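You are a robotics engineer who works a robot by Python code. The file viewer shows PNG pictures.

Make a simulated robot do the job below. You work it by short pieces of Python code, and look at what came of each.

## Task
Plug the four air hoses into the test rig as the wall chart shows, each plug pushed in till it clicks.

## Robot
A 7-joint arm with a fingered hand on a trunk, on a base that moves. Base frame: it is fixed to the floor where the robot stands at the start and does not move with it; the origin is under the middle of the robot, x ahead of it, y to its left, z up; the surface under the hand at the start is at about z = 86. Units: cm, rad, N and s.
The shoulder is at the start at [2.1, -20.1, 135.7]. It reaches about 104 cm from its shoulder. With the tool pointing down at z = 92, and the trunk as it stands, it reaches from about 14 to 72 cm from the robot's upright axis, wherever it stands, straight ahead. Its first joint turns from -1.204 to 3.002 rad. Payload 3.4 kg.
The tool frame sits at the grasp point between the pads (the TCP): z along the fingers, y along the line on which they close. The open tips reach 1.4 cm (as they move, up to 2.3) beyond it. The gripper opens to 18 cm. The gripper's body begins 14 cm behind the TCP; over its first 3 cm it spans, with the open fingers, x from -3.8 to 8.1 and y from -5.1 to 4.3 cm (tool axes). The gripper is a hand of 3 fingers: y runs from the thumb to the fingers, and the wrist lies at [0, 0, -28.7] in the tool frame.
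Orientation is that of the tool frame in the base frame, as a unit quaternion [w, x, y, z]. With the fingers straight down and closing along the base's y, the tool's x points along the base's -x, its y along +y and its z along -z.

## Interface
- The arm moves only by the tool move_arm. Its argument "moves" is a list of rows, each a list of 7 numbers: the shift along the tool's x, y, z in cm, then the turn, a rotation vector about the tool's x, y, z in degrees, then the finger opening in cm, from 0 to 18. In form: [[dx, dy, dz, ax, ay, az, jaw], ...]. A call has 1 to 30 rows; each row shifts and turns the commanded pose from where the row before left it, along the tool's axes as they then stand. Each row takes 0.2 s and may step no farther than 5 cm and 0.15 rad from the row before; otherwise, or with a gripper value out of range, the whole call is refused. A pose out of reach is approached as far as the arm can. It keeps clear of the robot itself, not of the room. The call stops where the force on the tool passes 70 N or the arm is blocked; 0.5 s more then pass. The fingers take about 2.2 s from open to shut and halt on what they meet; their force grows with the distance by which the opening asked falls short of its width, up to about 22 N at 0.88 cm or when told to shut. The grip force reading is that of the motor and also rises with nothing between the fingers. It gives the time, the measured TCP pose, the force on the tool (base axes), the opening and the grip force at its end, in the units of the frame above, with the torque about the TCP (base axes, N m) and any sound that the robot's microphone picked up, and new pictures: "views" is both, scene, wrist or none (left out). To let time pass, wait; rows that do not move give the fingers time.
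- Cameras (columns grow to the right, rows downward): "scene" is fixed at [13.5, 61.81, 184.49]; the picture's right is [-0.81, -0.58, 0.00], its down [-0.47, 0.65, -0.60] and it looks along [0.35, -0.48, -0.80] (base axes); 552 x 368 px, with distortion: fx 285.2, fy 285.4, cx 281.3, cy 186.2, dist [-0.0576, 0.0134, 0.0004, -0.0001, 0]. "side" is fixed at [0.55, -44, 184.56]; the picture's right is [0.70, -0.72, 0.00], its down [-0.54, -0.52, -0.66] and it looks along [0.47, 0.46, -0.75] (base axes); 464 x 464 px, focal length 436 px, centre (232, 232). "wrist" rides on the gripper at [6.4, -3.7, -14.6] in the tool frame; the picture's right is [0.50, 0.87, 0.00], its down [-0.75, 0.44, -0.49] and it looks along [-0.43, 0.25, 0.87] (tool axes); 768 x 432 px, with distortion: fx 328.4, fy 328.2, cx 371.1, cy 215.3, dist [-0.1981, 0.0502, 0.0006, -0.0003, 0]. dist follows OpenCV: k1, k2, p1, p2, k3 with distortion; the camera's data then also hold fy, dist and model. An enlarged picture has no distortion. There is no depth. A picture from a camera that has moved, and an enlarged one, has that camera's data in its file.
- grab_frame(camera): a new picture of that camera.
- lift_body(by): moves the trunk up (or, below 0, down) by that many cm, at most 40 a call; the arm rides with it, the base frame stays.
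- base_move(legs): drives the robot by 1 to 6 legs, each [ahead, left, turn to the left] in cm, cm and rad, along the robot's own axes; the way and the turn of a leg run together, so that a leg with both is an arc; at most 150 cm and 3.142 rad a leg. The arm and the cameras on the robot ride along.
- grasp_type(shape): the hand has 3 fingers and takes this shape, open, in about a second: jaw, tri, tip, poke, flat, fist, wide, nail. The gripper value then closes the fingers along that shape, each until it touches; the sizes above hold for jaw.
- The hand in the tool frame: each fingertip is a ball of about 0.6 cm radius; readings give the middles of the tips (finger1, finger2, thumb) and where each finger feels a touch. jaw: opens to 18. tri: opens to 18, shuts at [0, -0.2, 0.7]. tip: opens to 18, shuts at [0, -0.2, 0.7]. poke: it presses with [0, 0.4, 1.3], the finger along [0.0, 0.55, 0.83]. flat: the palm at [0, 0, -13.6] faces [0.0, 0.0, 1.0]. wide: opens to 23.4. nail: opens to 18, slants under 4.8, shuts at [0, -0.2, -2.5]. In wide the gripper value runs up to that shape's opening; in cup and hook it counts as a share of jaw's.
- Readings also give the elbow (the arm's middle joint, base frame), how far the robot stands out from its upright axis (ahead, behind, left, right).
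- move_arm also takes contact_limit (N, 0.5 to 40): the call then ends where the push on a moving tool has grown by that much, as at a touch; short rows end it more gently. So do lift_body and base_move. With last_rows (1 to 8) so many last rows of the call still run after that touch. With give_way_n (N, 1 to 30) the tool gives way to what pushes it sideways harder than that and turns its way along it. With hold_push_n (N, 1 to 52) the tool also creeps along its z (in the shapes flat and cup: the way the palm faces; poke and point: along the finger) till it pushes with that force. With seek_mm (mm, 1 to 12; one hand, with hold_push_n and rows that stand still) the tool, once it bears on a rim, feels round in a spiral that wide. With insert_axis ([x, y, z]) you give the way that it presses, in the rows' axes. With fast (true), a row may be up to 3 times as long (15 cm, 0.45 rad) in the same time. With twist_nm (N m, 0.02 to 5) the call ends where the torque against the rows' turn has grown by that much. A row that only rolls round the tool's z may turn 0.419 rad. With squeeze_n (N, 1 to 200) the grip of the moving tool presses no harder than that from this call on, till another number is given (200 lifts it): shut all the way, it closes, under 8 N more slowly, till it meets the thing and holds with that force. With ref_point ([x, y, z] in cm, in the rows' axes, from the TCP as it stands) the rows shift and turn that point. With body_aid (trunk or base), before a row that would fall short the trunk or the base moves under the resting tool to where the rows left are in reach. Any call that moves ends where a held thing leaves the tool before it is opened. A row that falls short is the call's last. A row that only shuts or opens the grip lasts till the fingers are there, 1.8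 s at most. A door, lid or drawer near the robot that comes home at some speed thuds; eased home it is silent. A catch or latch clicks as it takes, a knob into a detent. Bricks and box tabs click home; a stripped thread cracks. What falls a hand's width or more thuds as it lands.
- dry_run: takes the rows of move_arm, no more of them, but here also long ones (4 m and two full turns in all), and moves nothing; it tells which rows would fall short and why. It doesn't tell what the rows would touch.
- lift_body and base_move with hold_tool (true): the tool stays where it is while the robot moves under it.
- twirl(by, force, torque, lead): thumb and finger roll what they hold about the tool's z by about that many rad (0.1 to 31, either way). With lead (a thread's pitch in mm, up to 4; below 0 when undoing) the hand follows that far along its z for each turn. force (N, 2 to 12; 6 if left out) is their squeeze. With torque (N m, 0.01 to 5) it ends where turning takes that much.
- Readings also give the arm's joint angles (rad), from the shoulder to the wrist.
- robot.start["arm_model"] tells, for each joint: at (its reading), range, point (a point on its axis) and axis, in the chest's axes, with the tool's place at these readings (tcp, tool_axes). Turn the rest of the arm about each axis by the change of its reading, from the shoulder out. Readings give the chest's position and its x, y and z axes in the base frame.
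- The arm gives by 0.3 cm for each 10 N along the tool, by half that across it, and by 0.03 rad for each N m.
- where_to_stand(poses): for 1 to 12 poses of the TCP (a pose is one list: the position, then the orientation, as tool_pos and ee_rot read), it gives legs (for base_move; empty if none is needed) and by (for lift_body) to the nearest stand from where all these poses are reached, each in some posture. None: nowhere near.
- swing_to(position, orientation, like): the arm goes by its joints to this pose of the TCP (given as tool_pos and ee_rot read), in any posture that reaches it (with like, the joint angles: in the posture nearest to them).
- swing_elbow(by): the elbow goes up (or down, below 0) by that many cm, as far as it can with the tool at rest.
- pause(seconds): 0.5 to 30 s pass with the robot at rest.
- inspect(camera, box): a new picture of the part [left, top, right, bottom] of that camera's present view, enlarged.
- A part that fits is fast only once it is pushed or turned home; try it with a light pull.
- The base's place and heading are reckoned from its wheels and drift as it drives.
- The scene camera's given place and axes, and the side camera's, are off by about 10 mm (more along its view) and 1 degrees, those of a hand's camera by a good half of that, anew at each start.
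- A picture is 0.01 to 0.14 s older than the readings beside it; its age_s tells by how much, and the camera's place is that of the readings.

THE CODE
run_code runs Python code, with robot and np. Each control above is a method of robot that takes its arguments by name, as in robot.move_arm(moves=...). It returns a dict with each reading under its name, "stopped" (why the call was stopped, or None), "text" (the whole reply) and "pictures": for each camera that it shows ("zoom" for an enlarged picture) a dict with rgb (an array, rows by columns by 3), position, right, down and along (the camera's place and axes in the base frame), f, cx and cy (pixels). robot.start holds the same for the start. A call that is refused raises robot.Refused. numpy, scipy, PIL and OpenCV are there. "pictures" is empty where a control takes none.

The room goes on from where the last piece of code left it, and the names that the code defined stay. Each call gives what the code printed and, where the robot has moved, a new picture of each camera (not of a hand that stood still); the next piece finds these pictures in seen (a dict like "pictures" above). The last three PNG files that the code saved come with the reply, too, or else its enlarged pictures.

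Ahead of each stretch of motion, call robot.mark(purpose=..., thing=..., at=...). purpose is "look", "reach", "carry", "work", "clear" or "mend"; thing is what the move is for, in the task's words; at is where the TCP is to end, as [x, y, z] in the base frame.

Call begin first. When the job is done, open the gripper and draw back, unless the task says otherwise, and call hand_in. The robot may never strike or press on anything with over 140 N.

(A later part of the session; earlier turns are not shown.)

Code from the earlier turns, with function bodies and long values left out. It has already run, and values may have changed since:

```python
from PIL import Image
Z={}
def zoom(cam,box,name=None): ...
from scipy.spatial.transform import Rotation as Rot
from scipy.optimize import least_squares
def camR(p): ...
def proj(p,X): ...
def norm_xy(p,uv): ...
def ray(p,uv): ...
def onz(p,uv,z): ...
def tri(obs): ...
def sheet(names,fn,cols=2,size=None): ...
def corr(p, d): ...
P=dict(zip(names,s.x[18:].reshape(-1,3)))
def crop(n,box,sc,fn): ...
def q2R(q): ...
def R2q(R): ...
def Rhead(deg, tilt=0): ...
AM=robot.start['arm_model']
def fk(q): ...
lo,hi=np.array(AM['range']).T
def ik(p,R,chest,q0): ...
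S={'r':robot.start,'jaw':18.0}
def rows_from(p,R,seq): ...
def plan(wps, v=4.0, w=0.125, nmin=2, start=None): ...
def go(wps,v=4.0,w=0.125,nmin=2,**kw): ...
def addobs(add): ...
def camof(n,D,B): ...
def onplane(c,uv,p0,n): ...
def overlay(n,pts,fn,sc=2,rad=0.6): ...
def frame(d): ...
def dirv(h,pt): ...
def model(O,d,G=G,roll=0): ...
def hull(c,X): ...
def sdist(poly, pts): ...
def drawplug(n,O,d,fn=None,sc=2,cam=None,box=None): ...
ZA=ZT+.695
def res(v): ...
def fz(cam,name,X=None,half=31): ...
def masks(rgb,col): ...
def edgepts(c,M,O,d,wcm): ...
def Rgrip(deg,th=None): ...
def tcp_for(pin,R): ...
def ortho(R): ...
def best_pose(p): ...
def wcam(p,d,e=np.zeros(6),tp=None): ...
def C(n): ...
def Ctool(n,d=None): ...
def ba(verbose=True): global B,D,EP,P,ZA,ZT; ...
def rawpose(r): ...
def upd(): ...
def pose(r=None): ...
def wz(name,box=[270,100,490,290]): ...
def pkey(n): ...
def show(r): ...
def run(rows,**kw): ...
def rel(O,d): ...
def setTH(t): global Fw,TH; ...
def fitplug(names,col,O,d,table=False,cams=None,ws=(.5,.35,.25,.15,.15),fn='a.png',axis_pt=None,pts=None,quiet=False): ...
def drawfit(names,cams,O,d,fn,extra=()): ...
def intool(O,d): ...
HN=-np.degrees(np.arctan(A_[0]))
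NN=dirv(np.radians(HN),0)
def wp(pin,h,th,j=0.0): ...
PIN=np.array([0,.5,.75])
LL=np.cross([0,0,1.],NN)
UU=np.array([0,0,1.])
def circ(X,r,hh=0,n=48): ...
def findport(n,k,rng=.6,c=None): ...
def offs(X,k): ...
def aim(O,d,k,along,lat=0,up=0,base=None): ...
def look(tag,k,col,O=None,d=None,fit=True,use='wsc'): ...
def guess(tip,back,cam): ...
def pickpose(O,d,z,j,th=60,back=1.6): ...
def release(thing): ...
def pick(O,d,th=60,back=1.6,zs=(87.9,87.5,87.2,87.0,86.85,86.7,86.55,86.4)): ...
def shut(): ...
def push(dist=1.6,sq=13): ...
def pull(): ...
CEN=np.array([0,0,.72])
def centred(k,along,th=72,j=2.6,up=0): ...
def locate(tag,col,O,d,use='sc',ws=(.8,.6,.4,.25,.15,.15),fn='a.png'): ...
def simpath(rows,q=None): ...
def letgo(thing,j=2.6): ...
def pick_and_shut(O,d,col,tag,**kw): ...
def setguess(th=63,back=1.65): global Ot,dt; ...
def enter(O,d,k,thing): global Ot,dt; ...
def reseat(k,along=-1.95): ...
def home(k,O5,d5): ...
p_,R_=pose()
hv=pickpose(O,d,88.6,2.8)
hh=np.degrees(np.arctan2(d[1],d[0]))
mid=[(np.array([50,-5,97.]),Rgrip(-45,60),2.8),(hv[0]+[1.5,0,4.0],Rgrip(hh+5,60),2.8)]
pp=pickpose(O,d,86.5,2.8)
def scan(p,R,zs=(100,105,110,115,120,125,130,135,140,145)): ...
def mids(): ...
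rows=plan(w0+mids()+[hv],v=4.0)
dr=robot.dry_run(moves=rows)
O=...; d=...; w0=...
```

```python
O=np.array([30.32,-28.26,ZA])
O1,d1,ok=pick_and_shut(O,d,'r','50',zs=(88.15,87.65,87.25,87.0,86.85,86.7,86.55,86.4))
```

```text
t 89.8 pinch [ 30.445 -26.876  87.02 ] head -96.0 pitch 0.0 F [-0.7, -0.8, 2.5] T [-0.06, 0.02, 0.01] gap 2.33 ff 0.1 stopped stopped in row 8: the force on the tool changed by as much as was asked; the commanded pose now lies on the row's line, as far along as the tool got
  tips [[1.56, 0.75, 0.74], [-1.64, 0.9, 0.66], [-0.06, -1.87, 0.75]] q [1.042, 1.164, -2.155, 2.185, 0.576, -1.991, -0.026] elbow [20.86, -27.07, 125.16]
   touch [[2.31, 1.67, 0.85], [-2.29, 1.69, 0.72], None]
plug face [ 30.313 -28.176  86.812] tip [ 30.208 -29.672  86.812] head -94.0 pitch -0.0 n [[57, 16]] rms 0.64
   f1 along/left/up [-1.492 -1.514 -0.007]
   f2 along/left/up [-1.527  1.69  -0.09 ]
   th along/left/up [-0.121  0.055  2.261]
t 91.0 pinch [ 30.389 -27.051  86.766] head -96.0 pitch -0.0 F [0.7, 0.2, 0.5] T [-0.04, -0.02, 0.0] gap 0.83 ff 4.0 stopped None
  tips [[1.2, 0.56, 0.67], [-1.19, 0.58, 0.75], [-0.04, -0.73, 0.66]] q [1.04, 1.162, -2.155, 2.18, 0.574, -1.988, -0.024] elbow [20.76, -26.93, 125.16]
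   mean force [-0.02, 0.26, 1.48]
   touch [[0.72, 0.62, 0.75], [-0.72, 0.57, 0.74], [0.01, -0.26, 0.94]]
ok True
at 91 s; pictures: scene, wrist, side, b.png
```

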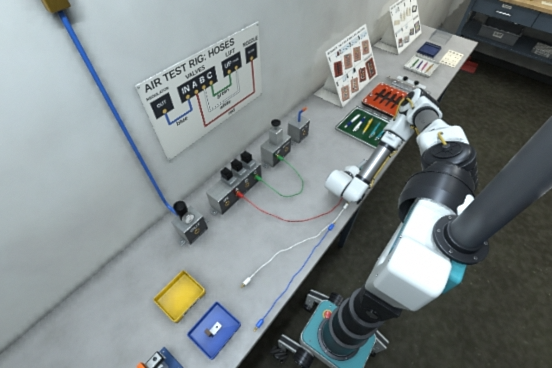

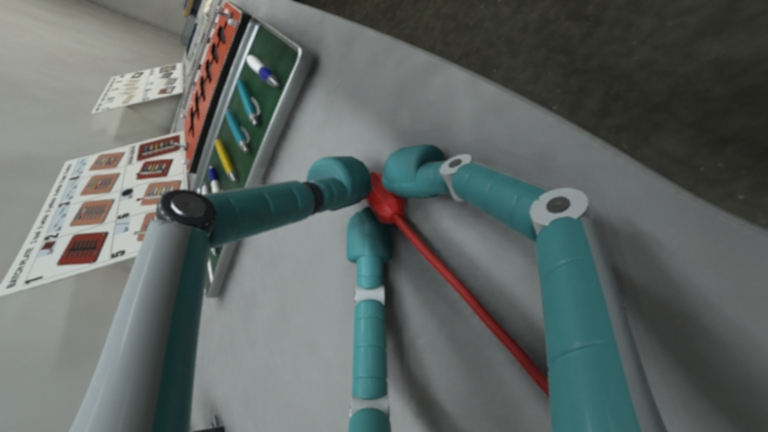

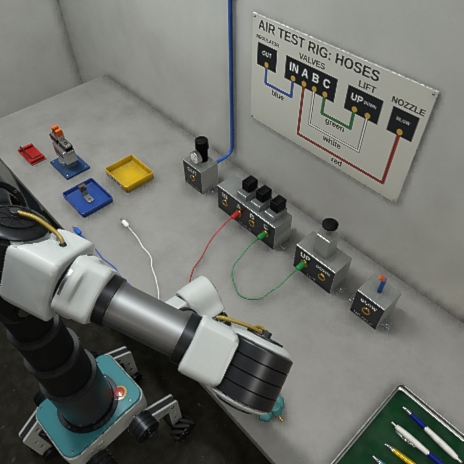

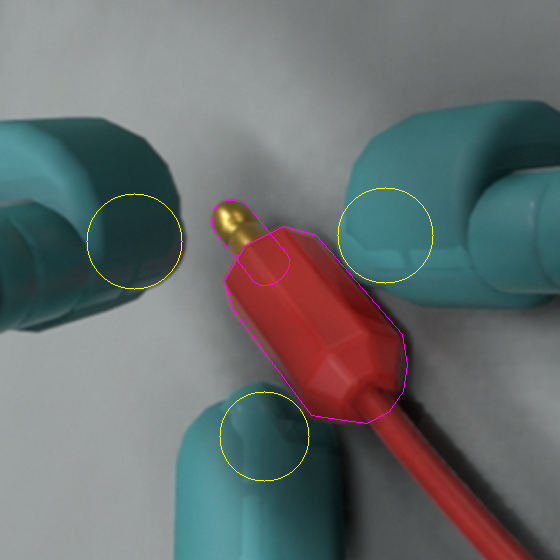

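```python
w=wp(P['BLOW']-NN*5.5+[0,0,.15],HN,63)
robot.mark(purpose='carry',thing='red hose, second plug to NOZZLE BLOW',at=[float(x) for x in w[0]])
p_,R_=pose()
rows=plan([(p_+[0.6,-.3,2.2],Rgrip(-92,58),0.0),wp([43,-29,93],-48,59),wp(P['BLOW']-NN*8+[0,-.3,.9],-9,62),w],v=3.0,w=.115)
dr=robot.dry_run(moves=rows); print(len(rows),dr['text'])
if 'every row is in reach' in dr:
    r=run(rows,squeeze_n=6); setguess(62,1.55)
    O3,d3=look('51','BLOW','r'); print(intool(O3,d3))
```

```text
17 every row is in reach
fingertips at the last pose, as now bent (base frame): [[57.7, -28.8, 90.7], [57.8, -26.5, 90.6], [58.3, -27.7, 91.8]]
t 95.8 pinch [ 57.851 -27.602  90.592] head -2.7 pitch 2.7 F [0.3, 0.1, -1.0] T [0.03, -0.01, 0.02] gap 0.67 ff 5.5 stopped None
  tips [[1.09, 0.64, 0.69], [-1.13, 0.64, 0.75], [-0.02, -0.48, 0.7]] q [1.047, 1.527, -1.988, 1.592, -1.326, -0.482, -0.213] elbow [9.76, -31.41, 132.66]
   touch [[0.64, 0.58, 0.7], [-0.73, 0.6, 0.7], [0.02, 0.04, 0.9]]
expected tip [-2.432  0.3   -0.019]
plug face [ 59.245 -27.592  90.253] tip [ 60.739 -27.665  90.149] head -2.8 pitch -4.0 n [[18, 0], [10, 0], [14, 27]] rms 0.67
fitted tip [-2.512  0.371 -0.41 ] face [-4.008  0.37  -0.305]
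   f1 along/left/up [-1.519 -1.169  0.136]
   f2 along/left/up [-1.47   1.051  0.114]
   th along/left/up [-1.07  -0.059  1.162]
(array([-0.075,  0.164,  2.143]), array([ 0.003, -0.395,  0.919]))
at 96 s; pictures: scene, wrist, side, a.png
```

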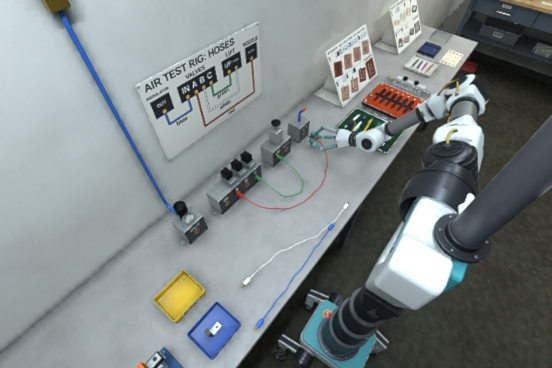

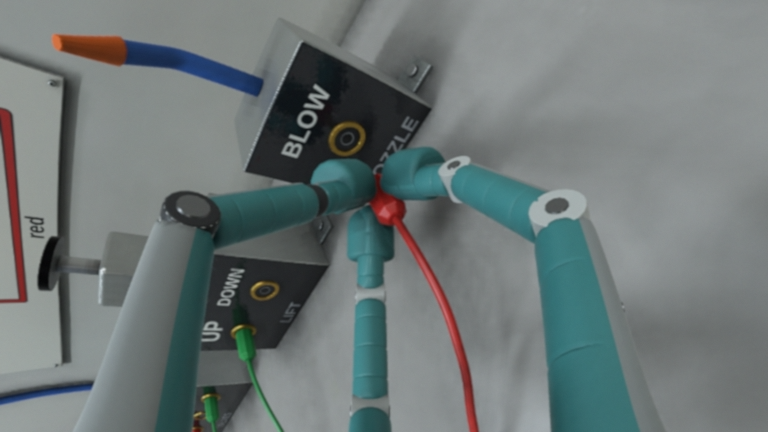

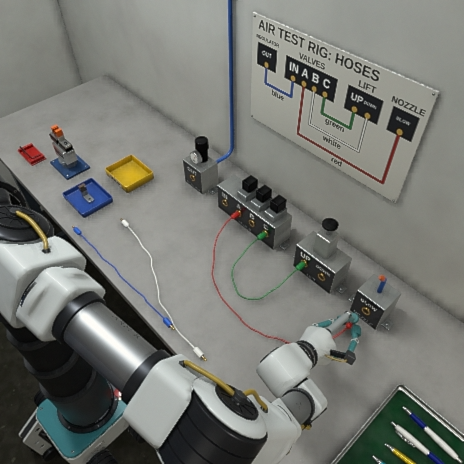

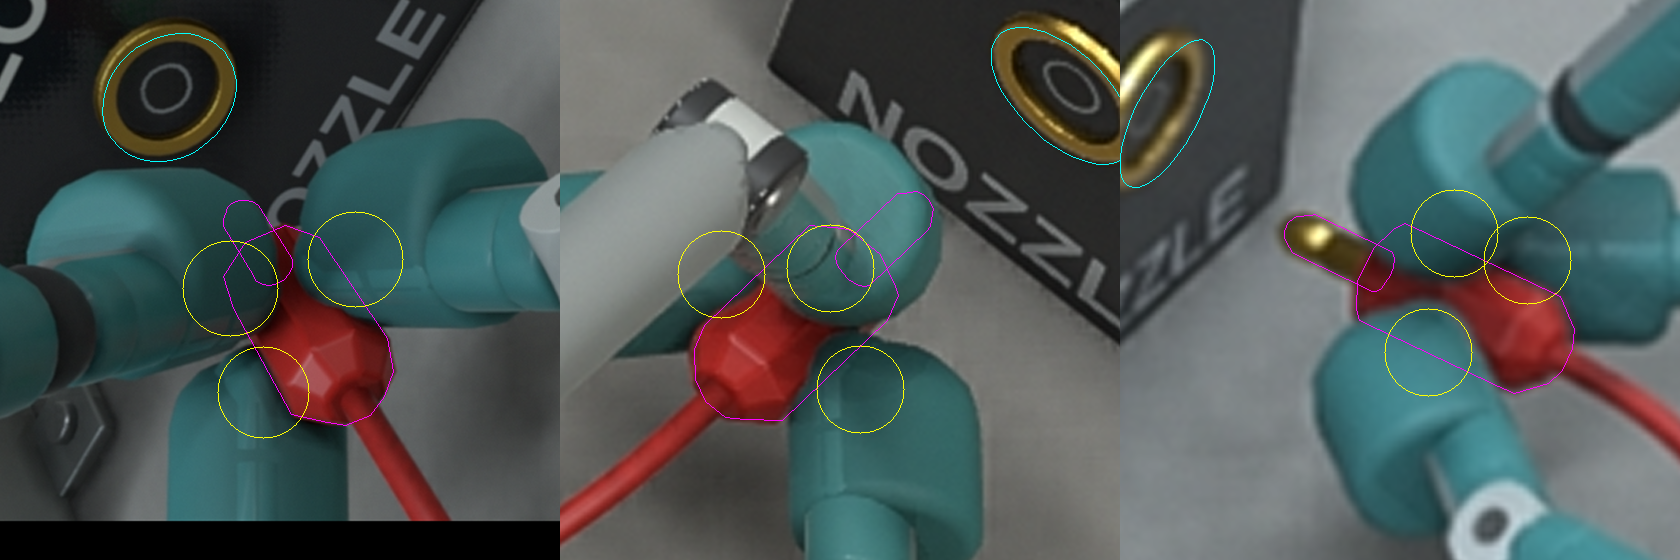

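```python
def enter_reseat(O3,d3,k,col,thing,tag):
    r,e=enter(O3,d3,k,thing)
    if e[0]>.7 and r['contact_force'][0]>-7.5:
        r=reseat(k,-2.05)
        return look(tag,k,col,O=P[k]-NN*.5,d=NN,fit=True)
    print('NOT ENTERED'); return look(tag,k,col,fit=False)
O5,d5=enter_reseat(O3,d3,'BLOW','r','red hose, plug into NOZZLE BLOW','52')
```

```text
t 98.3 pinch [ 61.298 -28.226  90.843] head -2.7 pitch 6.5 F [-4.8, -0.2, 0.2] T [0.04, 0.06, 0.0] gap 0.68 ff 5.9 stopped None
  tips [[1.09, 0.64, 0.69], [-1.11, 0.73, 0.73], [-0.07, -0.45, 0.57]] q [1.04, 1.45, -1.965, 1.489, -1.374, -0.522, -0.133] elbow [12.22, -30.84, 130.81]
   touch [[0.68, 0.66, 0.67], [-0.74, 0.6, 0.66], [0.01, 0.06, 0.88]]
tip now [ 0.985 -0.082  0.031]
t 101.8 pinch [ 61.084 -27.953  90.097] head -2.6 pitch 12.3 F [-0.1, 0.6, 0.1] T [-0.02, 0.01, 0.0] gap 2.39 ff 0.1 stopped None
  tips [[1.68, 0.99, 0.71], [-1.68, 0.98, 0.72], [0.07, -1.93, 0.78]] q [0.97, 1.4, -1.983, 1.435, -1.403, -0.707, -0.08] elbow [13.75, -30.26, 129.39]
expected tip [1. 0. 0.]
plug face [ 62.709 -28.23   90.467] tip [ 64.203 -28.348  90.511] head -4.5 pitch 1.6 n [[58, 0], [42, 0], [43, 10]] rms 0.92
fitted tip [ 0.982 -0.139 -0.048] face [-0.517 -0.096 -0.091]
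   f1 along/left/up [-1.795 -1.536 -0.778]
   f2 along/left/up [-1.895  1.822 -0.761]
   th along/left/up [-0.816  0.099  1.959]
at 102 s; pictures: scene, wrist, side, a.png
```

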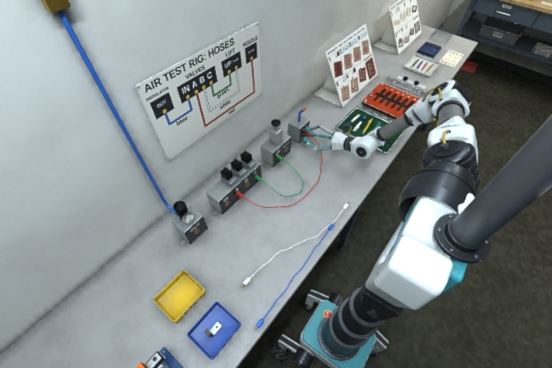

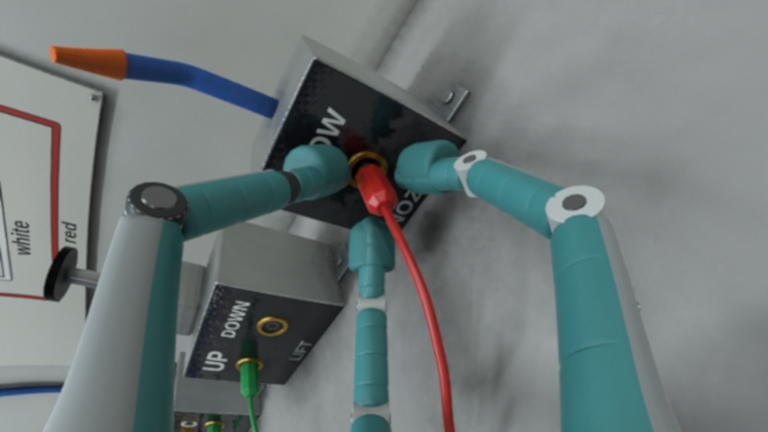

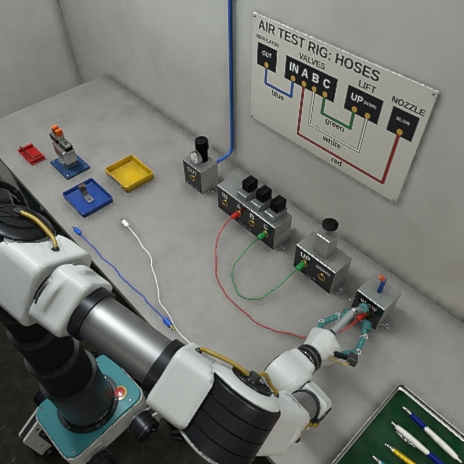

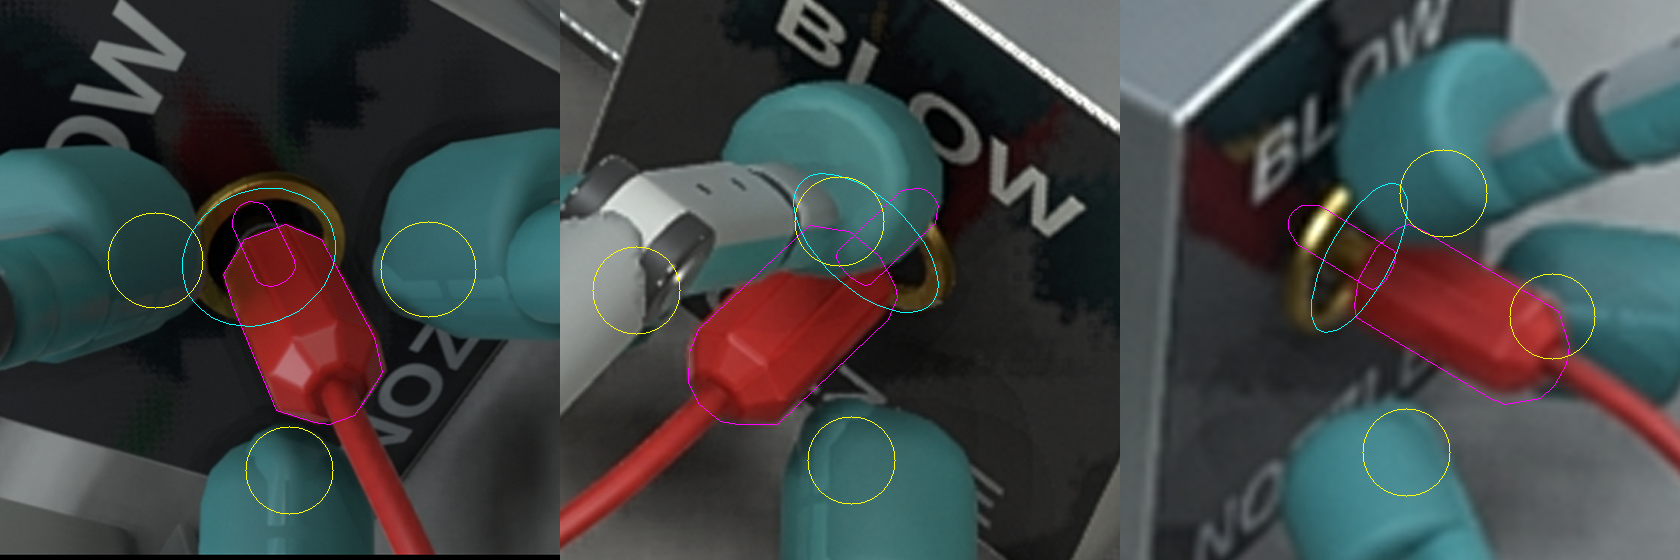

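```python
def home(k,O5,d5):
    p_,R_=pose(); cen=p_+R_@CEN; want=O5-1.55*d5+UU*.05; sh=want-cen; short=-offs(O5,k)[0]; print('shift',sh,'short',short)
    rows=(rows_from(p_,R_,[(p_+sh,R_,2.5)]) if np.linalg.norm(sh)>.28 else [])+[[0,0,0,0,0,0,0.]]
    r=run(rows,squeeze_n=15)
    if not all(t is not None for t in r.get('touch',[None])): return False
    r=push(short+1.05,15)
    if not r.get('heard'): return False
    r=pull(); return True
ok=home('BLOW',O5,d5); print(ok)
O6,d6=look('53','BLOW','r',O=P['BLOW'],d=NN,fit=False)
fz('side','s54',P['wL']); fz('scene','c54',P['wL']); fz('scene','c55',P['wR']); fz('side','s55',P['wR'])
sheet(['s54','c54','s55','c55'],'b.png')
for n in ['s54','c54']:
    u=proj(C(n),P['wL']-[.3,2.8,0]).astype(int); print(n,Z[n]['rgb'][u[1],u[0]],Z[n]['rgb'][20,200])
```

```text
shift [-0.043 -0.148 -0.109] short 0.5170559399895928
t 103.1 pinch [ 61.166 -27.974  90.135] head -2.6 pitch 12.3 F [1.8, -1.0, 0.1] T [-0.02, -0.02, 0.0] gap 1.01 ff 11.8 stopped None
  tips [[1.07, 0.65, 0.72], [-0.97, 0.54, 0.7], [-0.05, -0.75, 0.65]] q [0.97, 1.4, -1.983, 1.435, -1.403, -0.707, -0.08] elbow [13.75, -30.26, 129.39]
   mean force [0.57, -0.03, 0.51]
   touch [[0.84, 0.57, 0.74], [-0.56, 0.47, 0.68], [-0.05, -0.46, 0.86]]
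t 105.1 pinch [ 61.798 -28.039  90.521] head -2.5 pitch 12.4 F [-16.3, 2.2, 10.6] T [0.04, 0.02, 0.01] gap 1.09 ff 14.8 stopped None
  tips [[1.15, 0.51, 0.65], [-0.99, 0.42, 0.54], [0.01, -0.27, 0.4]] q [0.976, 1.388, -1.972, 1.41, -1.41, -0.686, -0.066] elbow [13.88, -30.5, 129.33]
   touch [[0.75, 0.52, 0.74], [-0.58, 0.33, 0.59], [0.01, 0.08, 0.46]]
False
expected tip [1.5 0.  0. ]
s54 [249 250 243] [70 68 59]
c54 [255 255 255] [174 183 187]
at 105 s; pictures: scene, wrist, side, a.png, b.png
```

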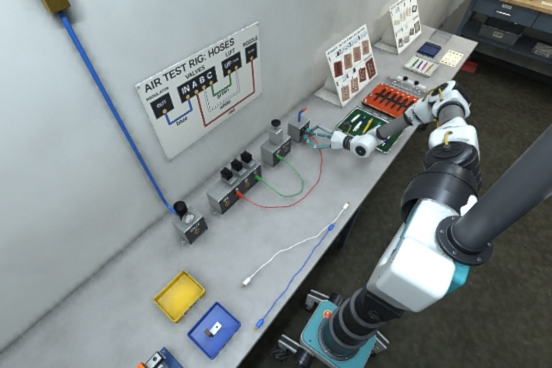

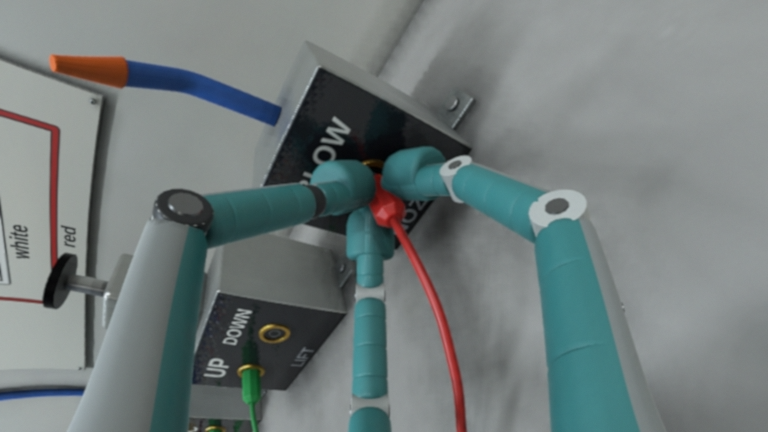

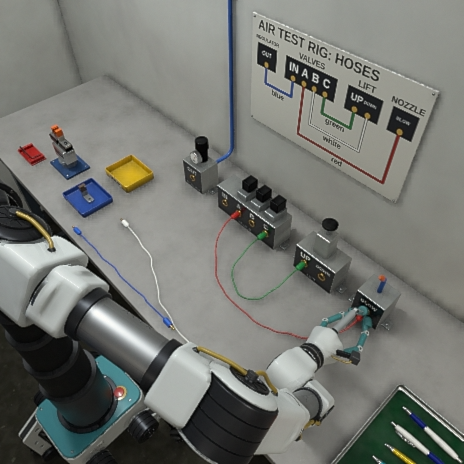

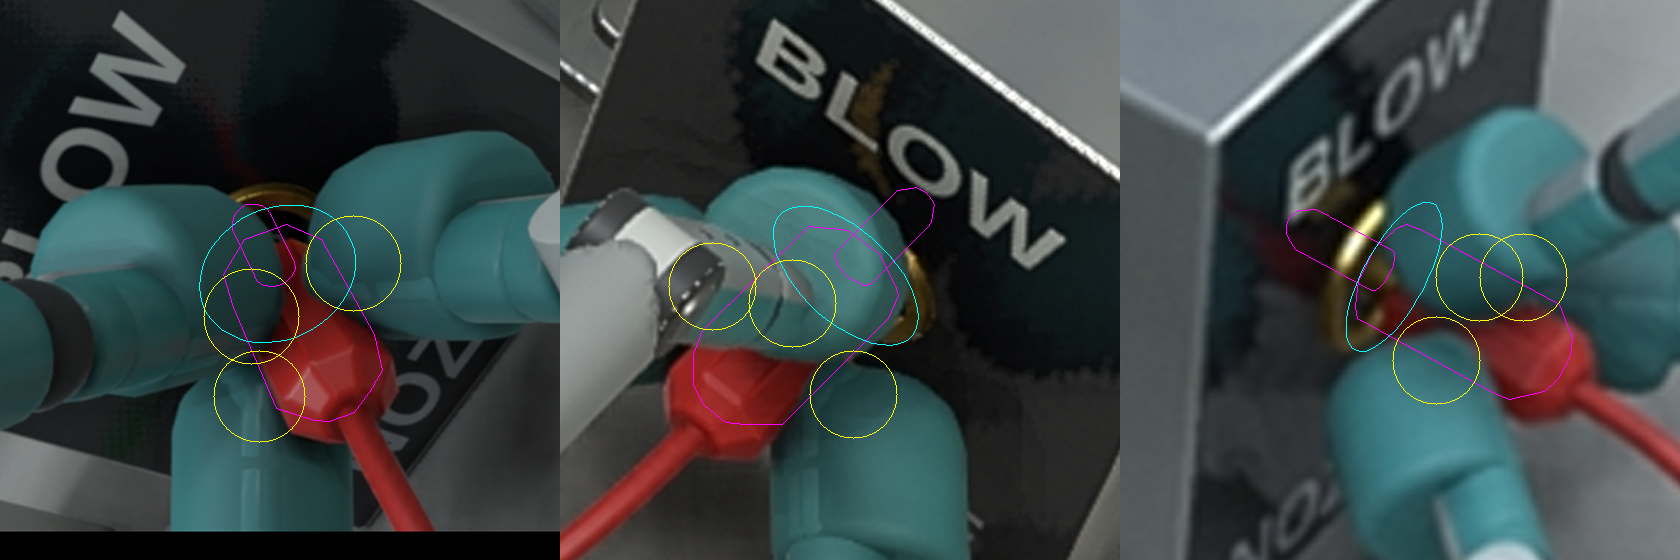

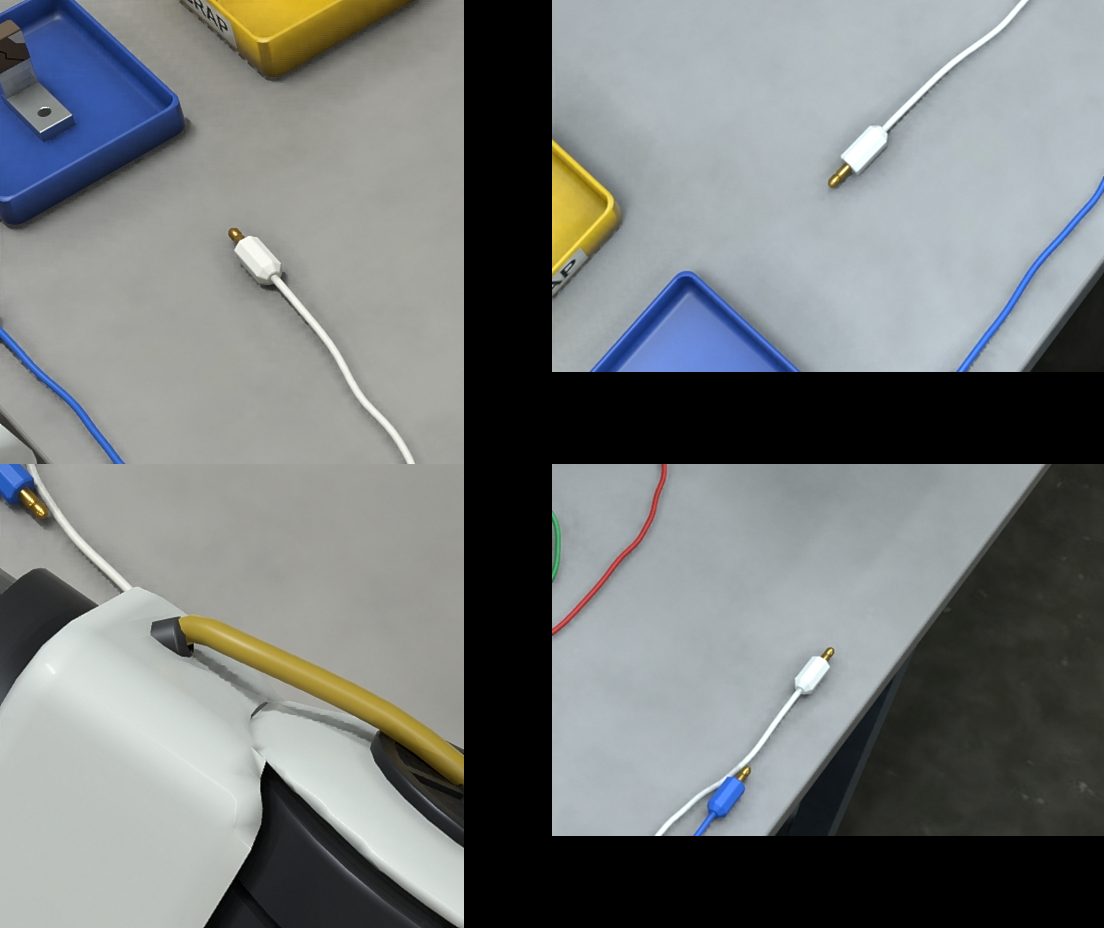

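```python
p_,R_=pose(); tgt=centred('BLOW',-2.15,j=2.5,up=-.2)
robot.mark(purpose='mend',thing='red hose, plug in NOZZLE BLOW',at=[float(x) for x in tgt[0]])
# the last commanded pose: the closing pose plus the push
cmd=p_+np.array([61.166,-27.974,90.135])+NN*1.567-(p_+R_@PIN)
seq=[(cmd-NN*.8,R_,2.5),(cmd-NN*1.25,R_,2.5),(tgt[0],R_,2.5)]
r=run(rows_from(cmd,R_,seq))
O5,d5=look('56','BLOW','r',O=P['BLOW']-NN*.4,d=dirv(np.radians(HN),.06),fit=True)
```

```text
t 106.3 pinch [ 60.993 -28.114  89.821] head -2.5 pitch 12.4 F [0.0, 0.3, 0.3] T [0.0, 0.03, 0.02] gap 2.48 ff 0.1 stopped None
  tips [[1.64, 0.99, 0.74], [-1.6, 0.87, 0.72], [0.04, -1.89, 0.68]] q [0.956, 1.396, -1.974, 1.424, -1.412, -0.71, -0.068] elbow [13.58, -30.23, 129.59]
expected tip [1.097 0.    0.09 ]
plug face [ 62.726 -28.132  90.523] tip [ 64.219 -28.236  90.629] head -4.0 pitch 4.1 n [[54, 0], [36, 0], [48, 5]] rms 0.82
fitted tip [ 0.992 -0.028  0.071] face [-0.504  0.003 -0.035]
   f1 along/left/up [-1.923 -1.746 -1.034]
   f2 along/left/up [-1.983  1.494 -0.906]
   th along/left/up [-0.956 -0.127  1.668]
at 106 s; pictures: scene, wrist, side, a.png
```

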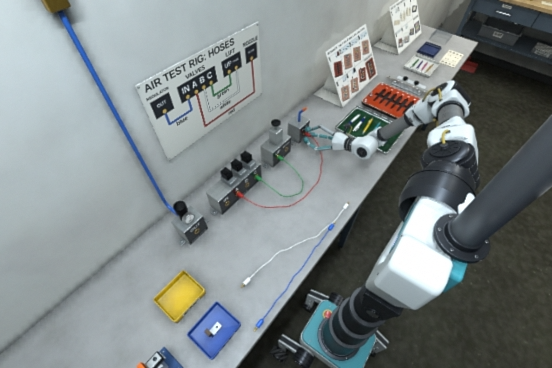

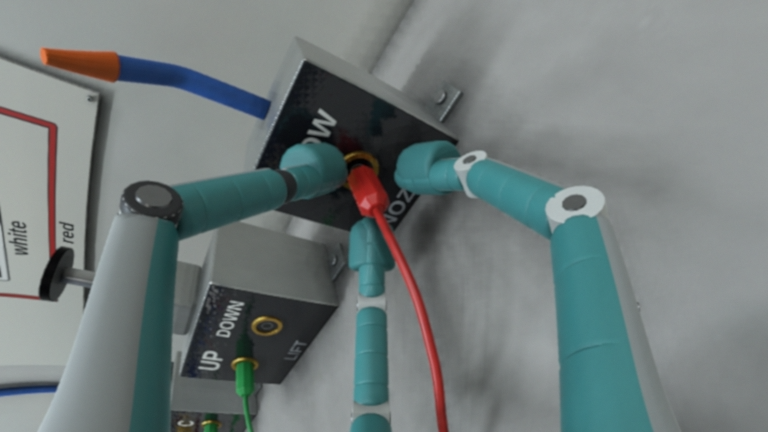

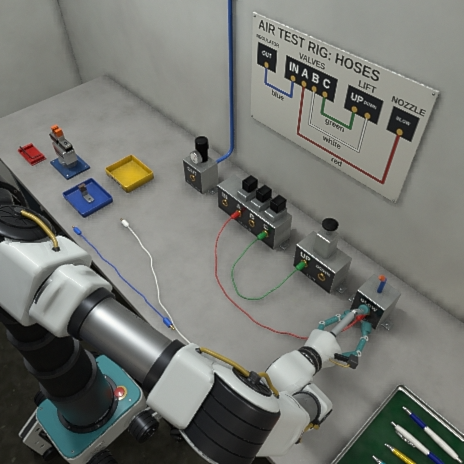

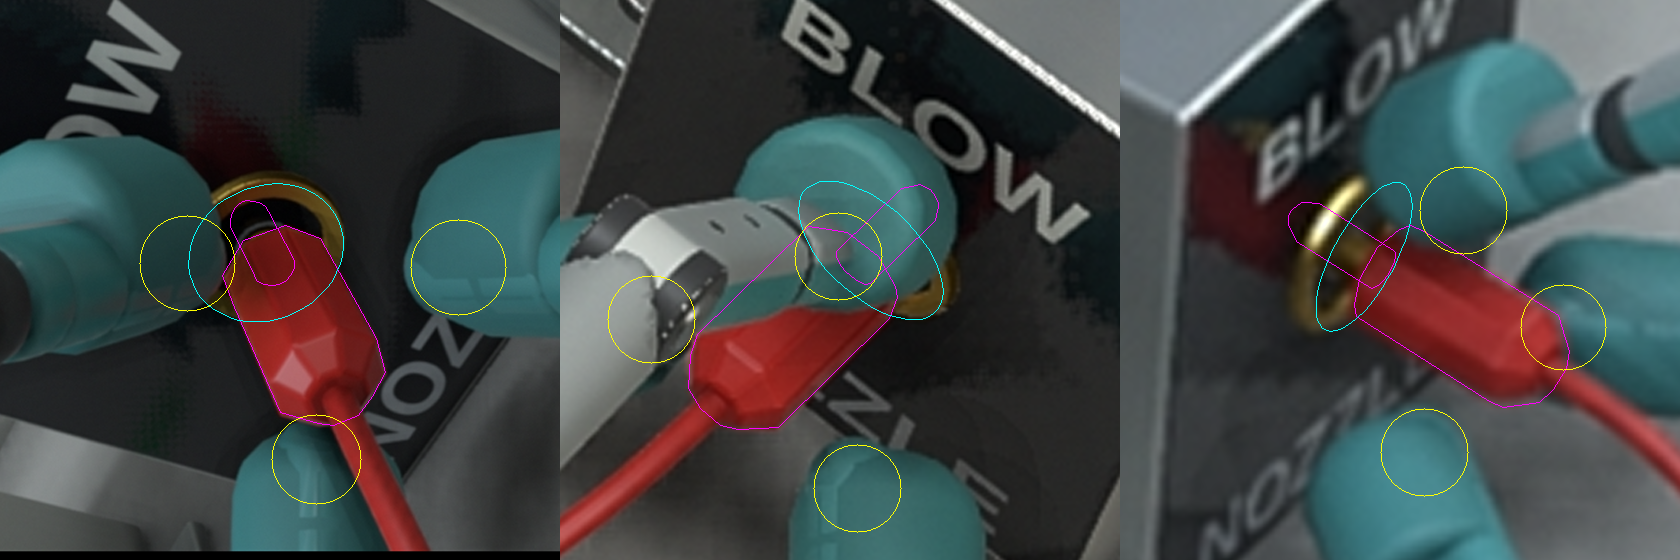

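```python
def home(k,O5,d5,force_shift=False):
    p_,R_=pose(); cen=p_+R_@CEN; want=O5-1.58*d5-UU*.08; sh=want-cen; short=-offs(O5,k)[0]; print('shift',sh,'short',short)
    big=abs(sh@NN)>.3 or abs(sh@LL)>.18 or sh[2]<-.06 or sh[2]>.2
    rows=(rows_from(p_,R_,[(p_+sh,R_,2.5)]) if big else [])+[[0,0,0,0,0,0,0.]]
    r=run(rows,squeeze_n=15)
    if not all(t is not None for t in r.get('touch',[None])): return False
    ft=np.array(r['fingertips']); spread=ft[:2,1].mean()-ft[2,1]; print('spread',spread)
    if spread<1.45: return False
    r=push(short+1.05,15)
    if not r.get('heard'): return False
    r=pull(); return True
robot.mark(purpose='work',thing='red hose, plug into NOZZLE BLOW',at=[float(x) for x in centred('BLOW',-1.6)[0]])
ok=home('BLOW',O5,d5); print(ok)
O6,d6=look('57','BLOW','r',O=P['BLOW'],d=NN,fit=False)
```

```text
shift [0.039 0.097 0.025] short 0.5040857419596615
t 107.5 pinch [ 60.932 -28.079  89.986] head -2.5 pitch 12.4 F [1.1, 1.2, 0.8] T [0.01, -0.06, 0.06] gap 1.24 ff 11.0 stopped None
  tips [[0.93, 0.6, 0.7], [-0.9, 0.63, 0.69], [0.02, -1.03, 0.56]] q [0.956, 1.398, -1.972, 1.426, -1.41, -0.712, -0.07] elbow [13.58, -30.23, 129.59]
   mean force [0.4, -0.08, 0.26]
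   touch [[0.64, 0.33, 0.63], [-0.6, 0.34, 0.6], [0.04, -0.86, 0.83]]
spread 1.645
t 109.1 pinch [ 61.392 -28.196  89.988] head -2.5 pitch 12.2 F [-16.2, 2.6, 3.6] T [0.02, -0.06, 0.01] gap 1.32 ff 14.4 stopped None
  tips [[0.81, 0.57, 0.6], [-0.88, 0.7, 0.69], [0.0, -1.03, 0.67]] q [0.958, 1.386, -1.965, 1.407, -1.419, -0.695, -0.058] elbow [13.76, -30.13, 129.19]
   touch [[0.63, 0.4, 0.7], [-0.68, 0.42, 0.6], [-0.06, -0.65, 0.66]]
False
expected tip [1.5 0.  0. ]
at 109 s; pictures: scene, wrist, side, a.png
```

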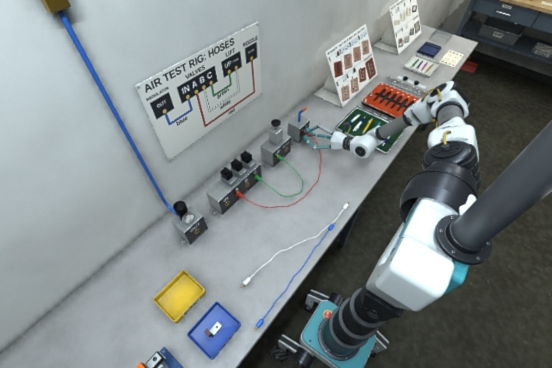

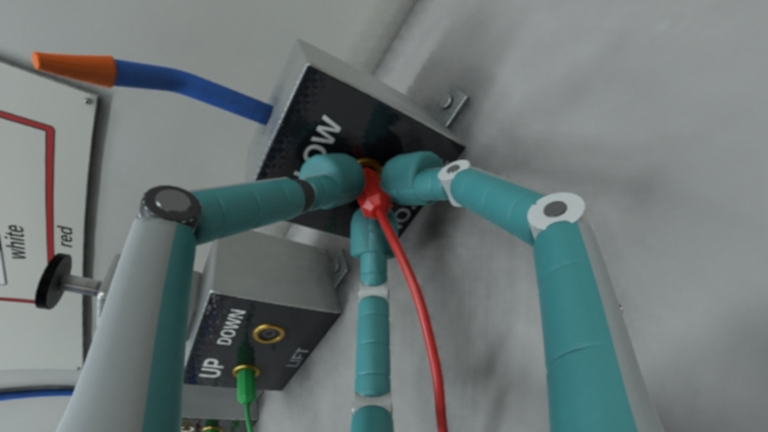

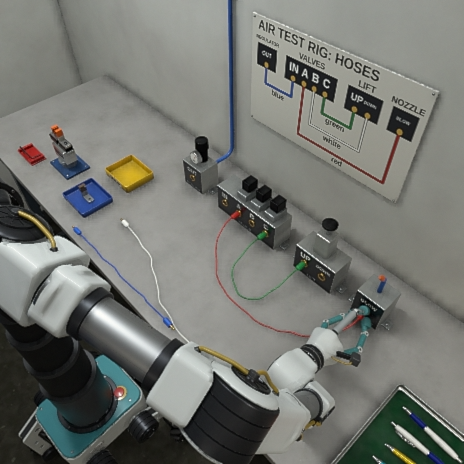

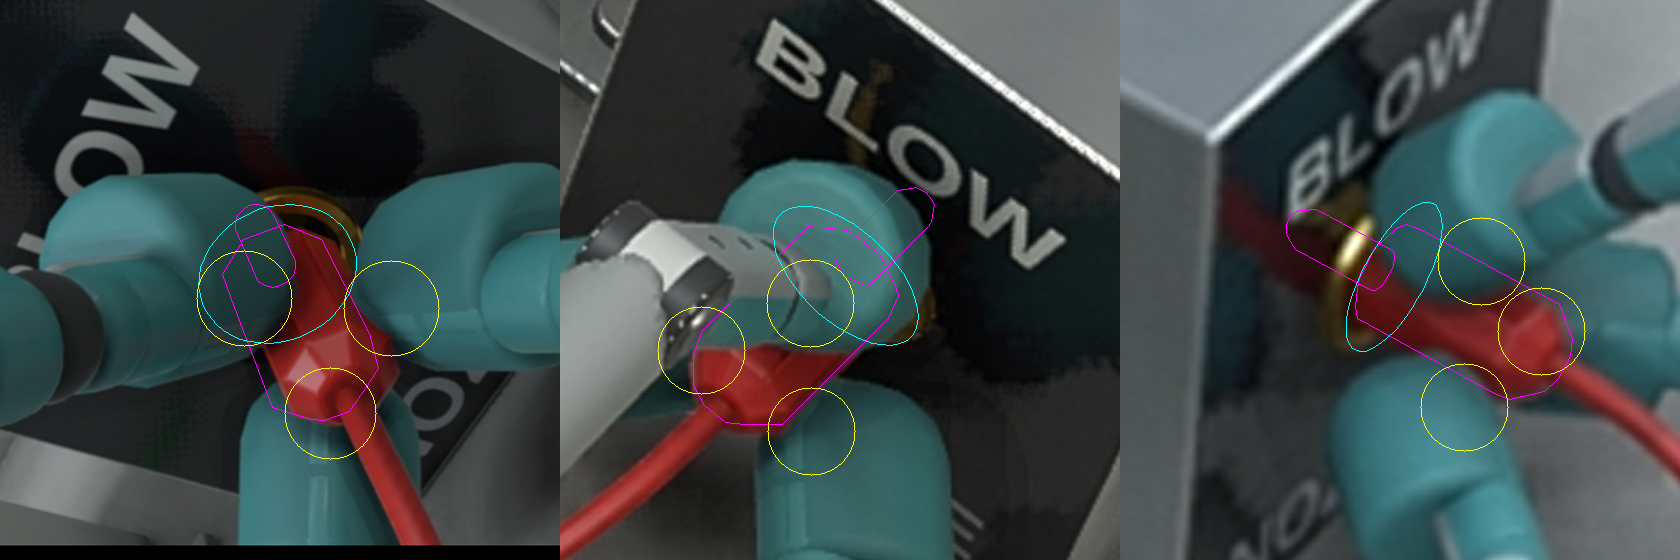

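```python
p_,R_=pose(); sh=NN*.55+LL*.15+UU*.15
r=run(rows_from(p_,R_,[(p_+NN*.55*f+(LL+UU)*.15*min(1,2*f),R_,0.0) for f in (.25,.5,.75,1)]),contact_limit=12,squeeze_n=17)
if r.get('heard'): r=pull()
O6,d6=look('58','BLOW','r',O=P['BLOW'],d=NN,fit=False)
```

```text
t 110.7 pinch [ 61.845 -28.191  90.063] head -2.5 pitch 12.1 F [-17.4, -0.1, 4.1] T [0.03, 0.01, 0.0] gap 1.4 ff 17.1 stopped None
  tips [[0.77, 0.82, 0.55], [-0.77, 0.79, 0.74], [0.03, -0.86, 0.48]] q [0.963, 1.382, -1.958, 1.405, -1.41, -0.679, -0.066] elbow [13.9, -30.22, 129.1]
   touch [[0.62, 0.45, 0.45], [-0.56, 0.56, 0.6], [-0.02, -0.57, 0.57]]
expected tip [1.5 0.  0. ]
at 111 s; pictures: scene, wrist, side, a.png
```

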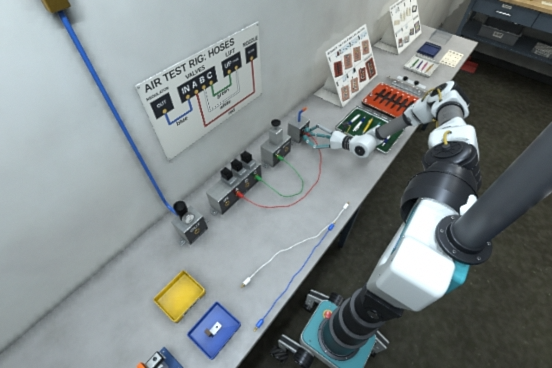

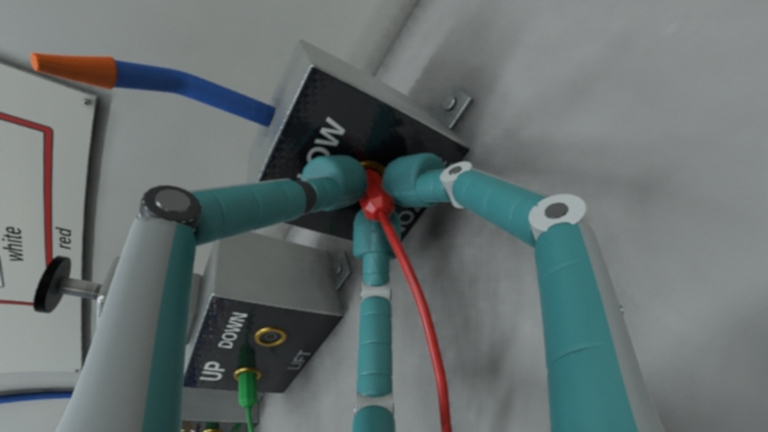

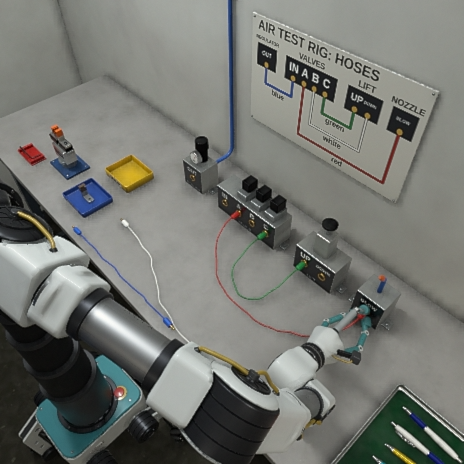

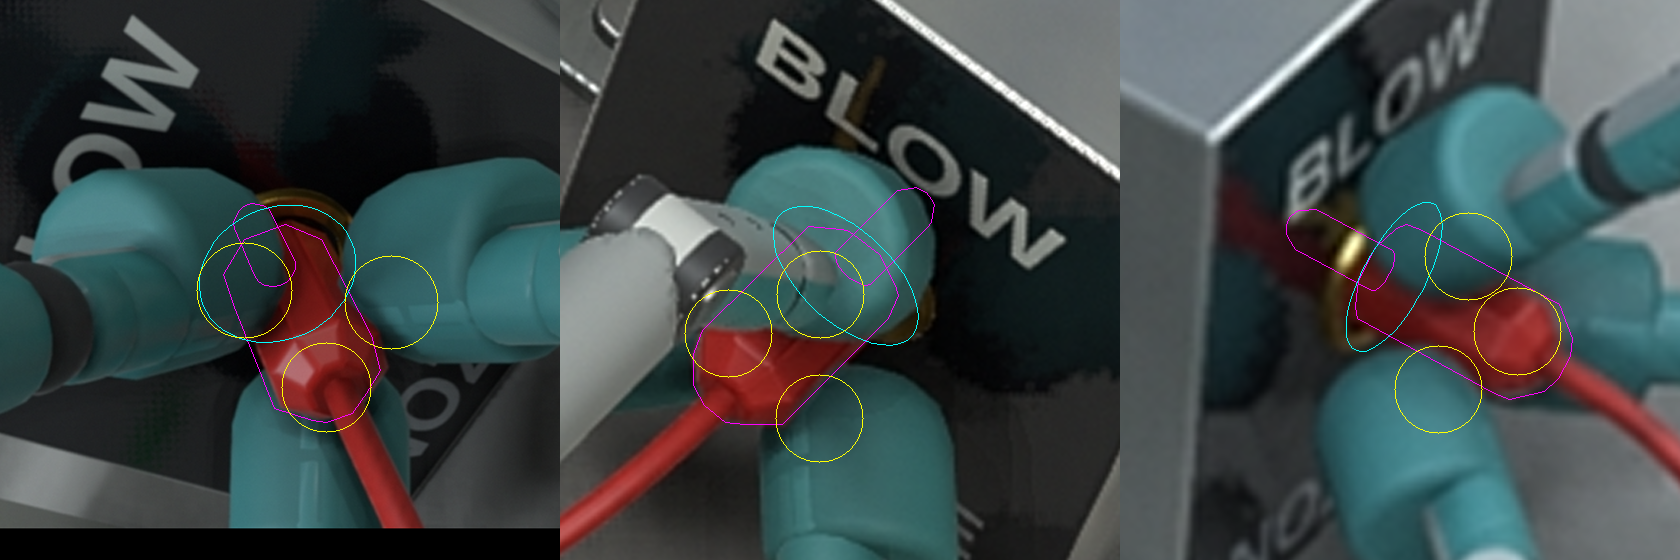

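```python
for tag,k,col in [('33','UP','g'),('41','C','g'),('47','A','r'),('57','BLOW','r'),('58','BLOW','r')]:
    for use in ['wsc','sc']:
        ns=[u+tag for u in use]
        O_,d_=fitplug(ns,col,P[k],NN,ws=(.3,.25,.2,.15,.15),fn=None,quiet=True,axis_pt=(P[k]+NN*1.0,.04))
        print(tag,k,use,offs(O_,k),offs(O_-2.8*d_,k))
print(S['r']['text'])
wz('w59',[340,145,420,235]); Image.fromarray(Z['w59']['rgb']).save('a.png')
```

```text
33 UP wsc [ 0.063 -0.007 -0.035] [-2.735  0.019 -0.15 ]
33 UP sc [0.01  0.041 0.065] [-2.789  0.085  0.035]
41 C wsc [0.11  0.002 0.001] [-2.688  0.04  -0.071]
41 C sc [0.051 0.053 0.048] [-2.748  0.062 -0.009]
47 A wsc [ 0.211 -0.056  0.003] [-2.586  0.008 -0.109]
47 A sc [0.097 0.014 0.012] [-2.703  0.005  0.047]
57 BLOW wsc [ 0.043 -0.03  -0.114] [-2.745  0.021 -0.371]
57 BLOW sc [ 0.034  0.002 -0.056] [-2.763 -0.038 -0.179]
58 BLOW wsc [ 0.131 -0.057 -0.044] [-2.664  0.036 -0.182]
58 BLOW sc [ 0.096 -0.003 -0.023] [-2.703  0.003 -0.093]
time_s: 110.7
tool_pos: [61.26, -28.27, 90.7]
ee_rot: [0.406, -0.559, 0.584, -0.425]
contact_force: [-17.4, -0.1, 4.1]
torque: [0.03, 0.01, 0.0]
finger_gap: 1.4
finger_force: 17.1
shape: jaw
fingertips: [[0.77, 0.82, 0.55], [-0.77, 0.79, 0.74], [0.03, -0.86, 0.48]]
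touch: [[0.62, 0.45, 0.45], [-0.56, 0.56, 0.6], [-0.02, -0.57, 0.57]]
joint angles: [0.963, 1.382, -1.958, 1.405, -1.41, -0.679, -0.066]
elbow: [13.9, -30.22, 129.1]
joints allow a turn about the tool's z of: [2.967, -2.967]
trunk travel left (down, up): [-46.6, 7.7]
robot x, y, heading: [4.09, 27.21, 0.006]
stands out: [58.7, 26.9, 26.1, 66.7]
chest position: [3.93, 26.45, 136.03]
chest axes: [[1.0, 0.0048, -0.0017], [-0.0048, 1.0, 0.0058], [0.0018, -0.0058, 1.0]]
at 111 s; pictures: a.png
```

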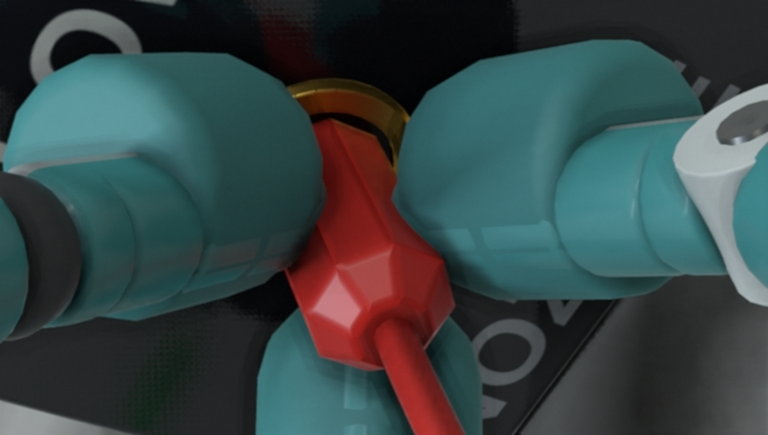

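```python
p_,R_=pose(); dist=1.75
r=run(rows_from(p_,R_,[(p_-NN*dist*f-UU*.1*f,R_,0.0) for f in (.3,.6,.85,1)]),squeeze_n=11)
print(r['text'])
O6,d6=look('60','BLOW','r',O=P['BLOW'],d=NN,fit=False)
O_,d_=fitplug(['s60','c60'],'r',P['BLOW'],NN,ws=(.6,.4,.3,.2,.15,.15),fn=None,quiet=True,axis_pt=(P['BLOW']+NN*1.0,.04)); print(offs(O_,'BLOW'))
```

```text
t 112.1 pinch [ 61.589 -28.076  89.997] head -2.6 pitch 12.5 F [5.5, -1.9, -0.9] T [-0.01, -0.03, -0.01] gap 1.12 ff 11.3 stopped None
  tips [[0.87, 0.55, 0.7], [-0.79, 0.71, 0.68], [-0.06, -1.07, 0.58]] q [0.949, 1.393, -1.955, 1.422, -1.405, -0.703, -0.077] elbow [13.88, -29.94, 129.46]
   touch [[0.61, 0.35, 0.54], [-0.63, 0.39, 0.69], [0.04, -0.87, 0.67]]
time_s: 112.1
tool_pos: [60.94, -28.01, 90.73]
ee_rot: [0.409, -0.557, 0.583, -0.427]
contact_force: [5.5, -1.9, -0.9]
torque: [-0.01, -0.03, -0.01]
finger_gap: 1.12
finger_force: 11.3
shape: jaw
fingertips: [[0.87, 0.55, 0.7], [-0.79, 0.71, 0.68], [-0.06, -1.07, 0.58]]
touch: [[0.61, 0.35, 0.54], [-0.63, 0.39, 0.69], [0.04, -0.87, 0.67]]
joint angles: [0.949, 1.393, -1.955, 1.422, -1.405, -0.703, -0.077]
elbow: [13.88, -29.94, 129.46]
joints allow a turn about the tool's z of: [2.967, -2.967]
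trunk travel left (down, up): [-46.6, 7.7]
robot x, y, heading: [4.11, 27.21, 0.006]
stands out: [58.5, 26.8, 26.1, 66.8]
chest position: [4.51, 26.12, 135.98]
chest axes: [[1.0, 0.0052, -0.0053], [-0.0051, 1.0, 0.0072], [0.0054, -0.0071, 1.0]]
expected tip [1.5 0.  0. ]
[ 0.145  0.007 -0.037]
at 112 s; pictures: scene, wrist, side, a.png
```

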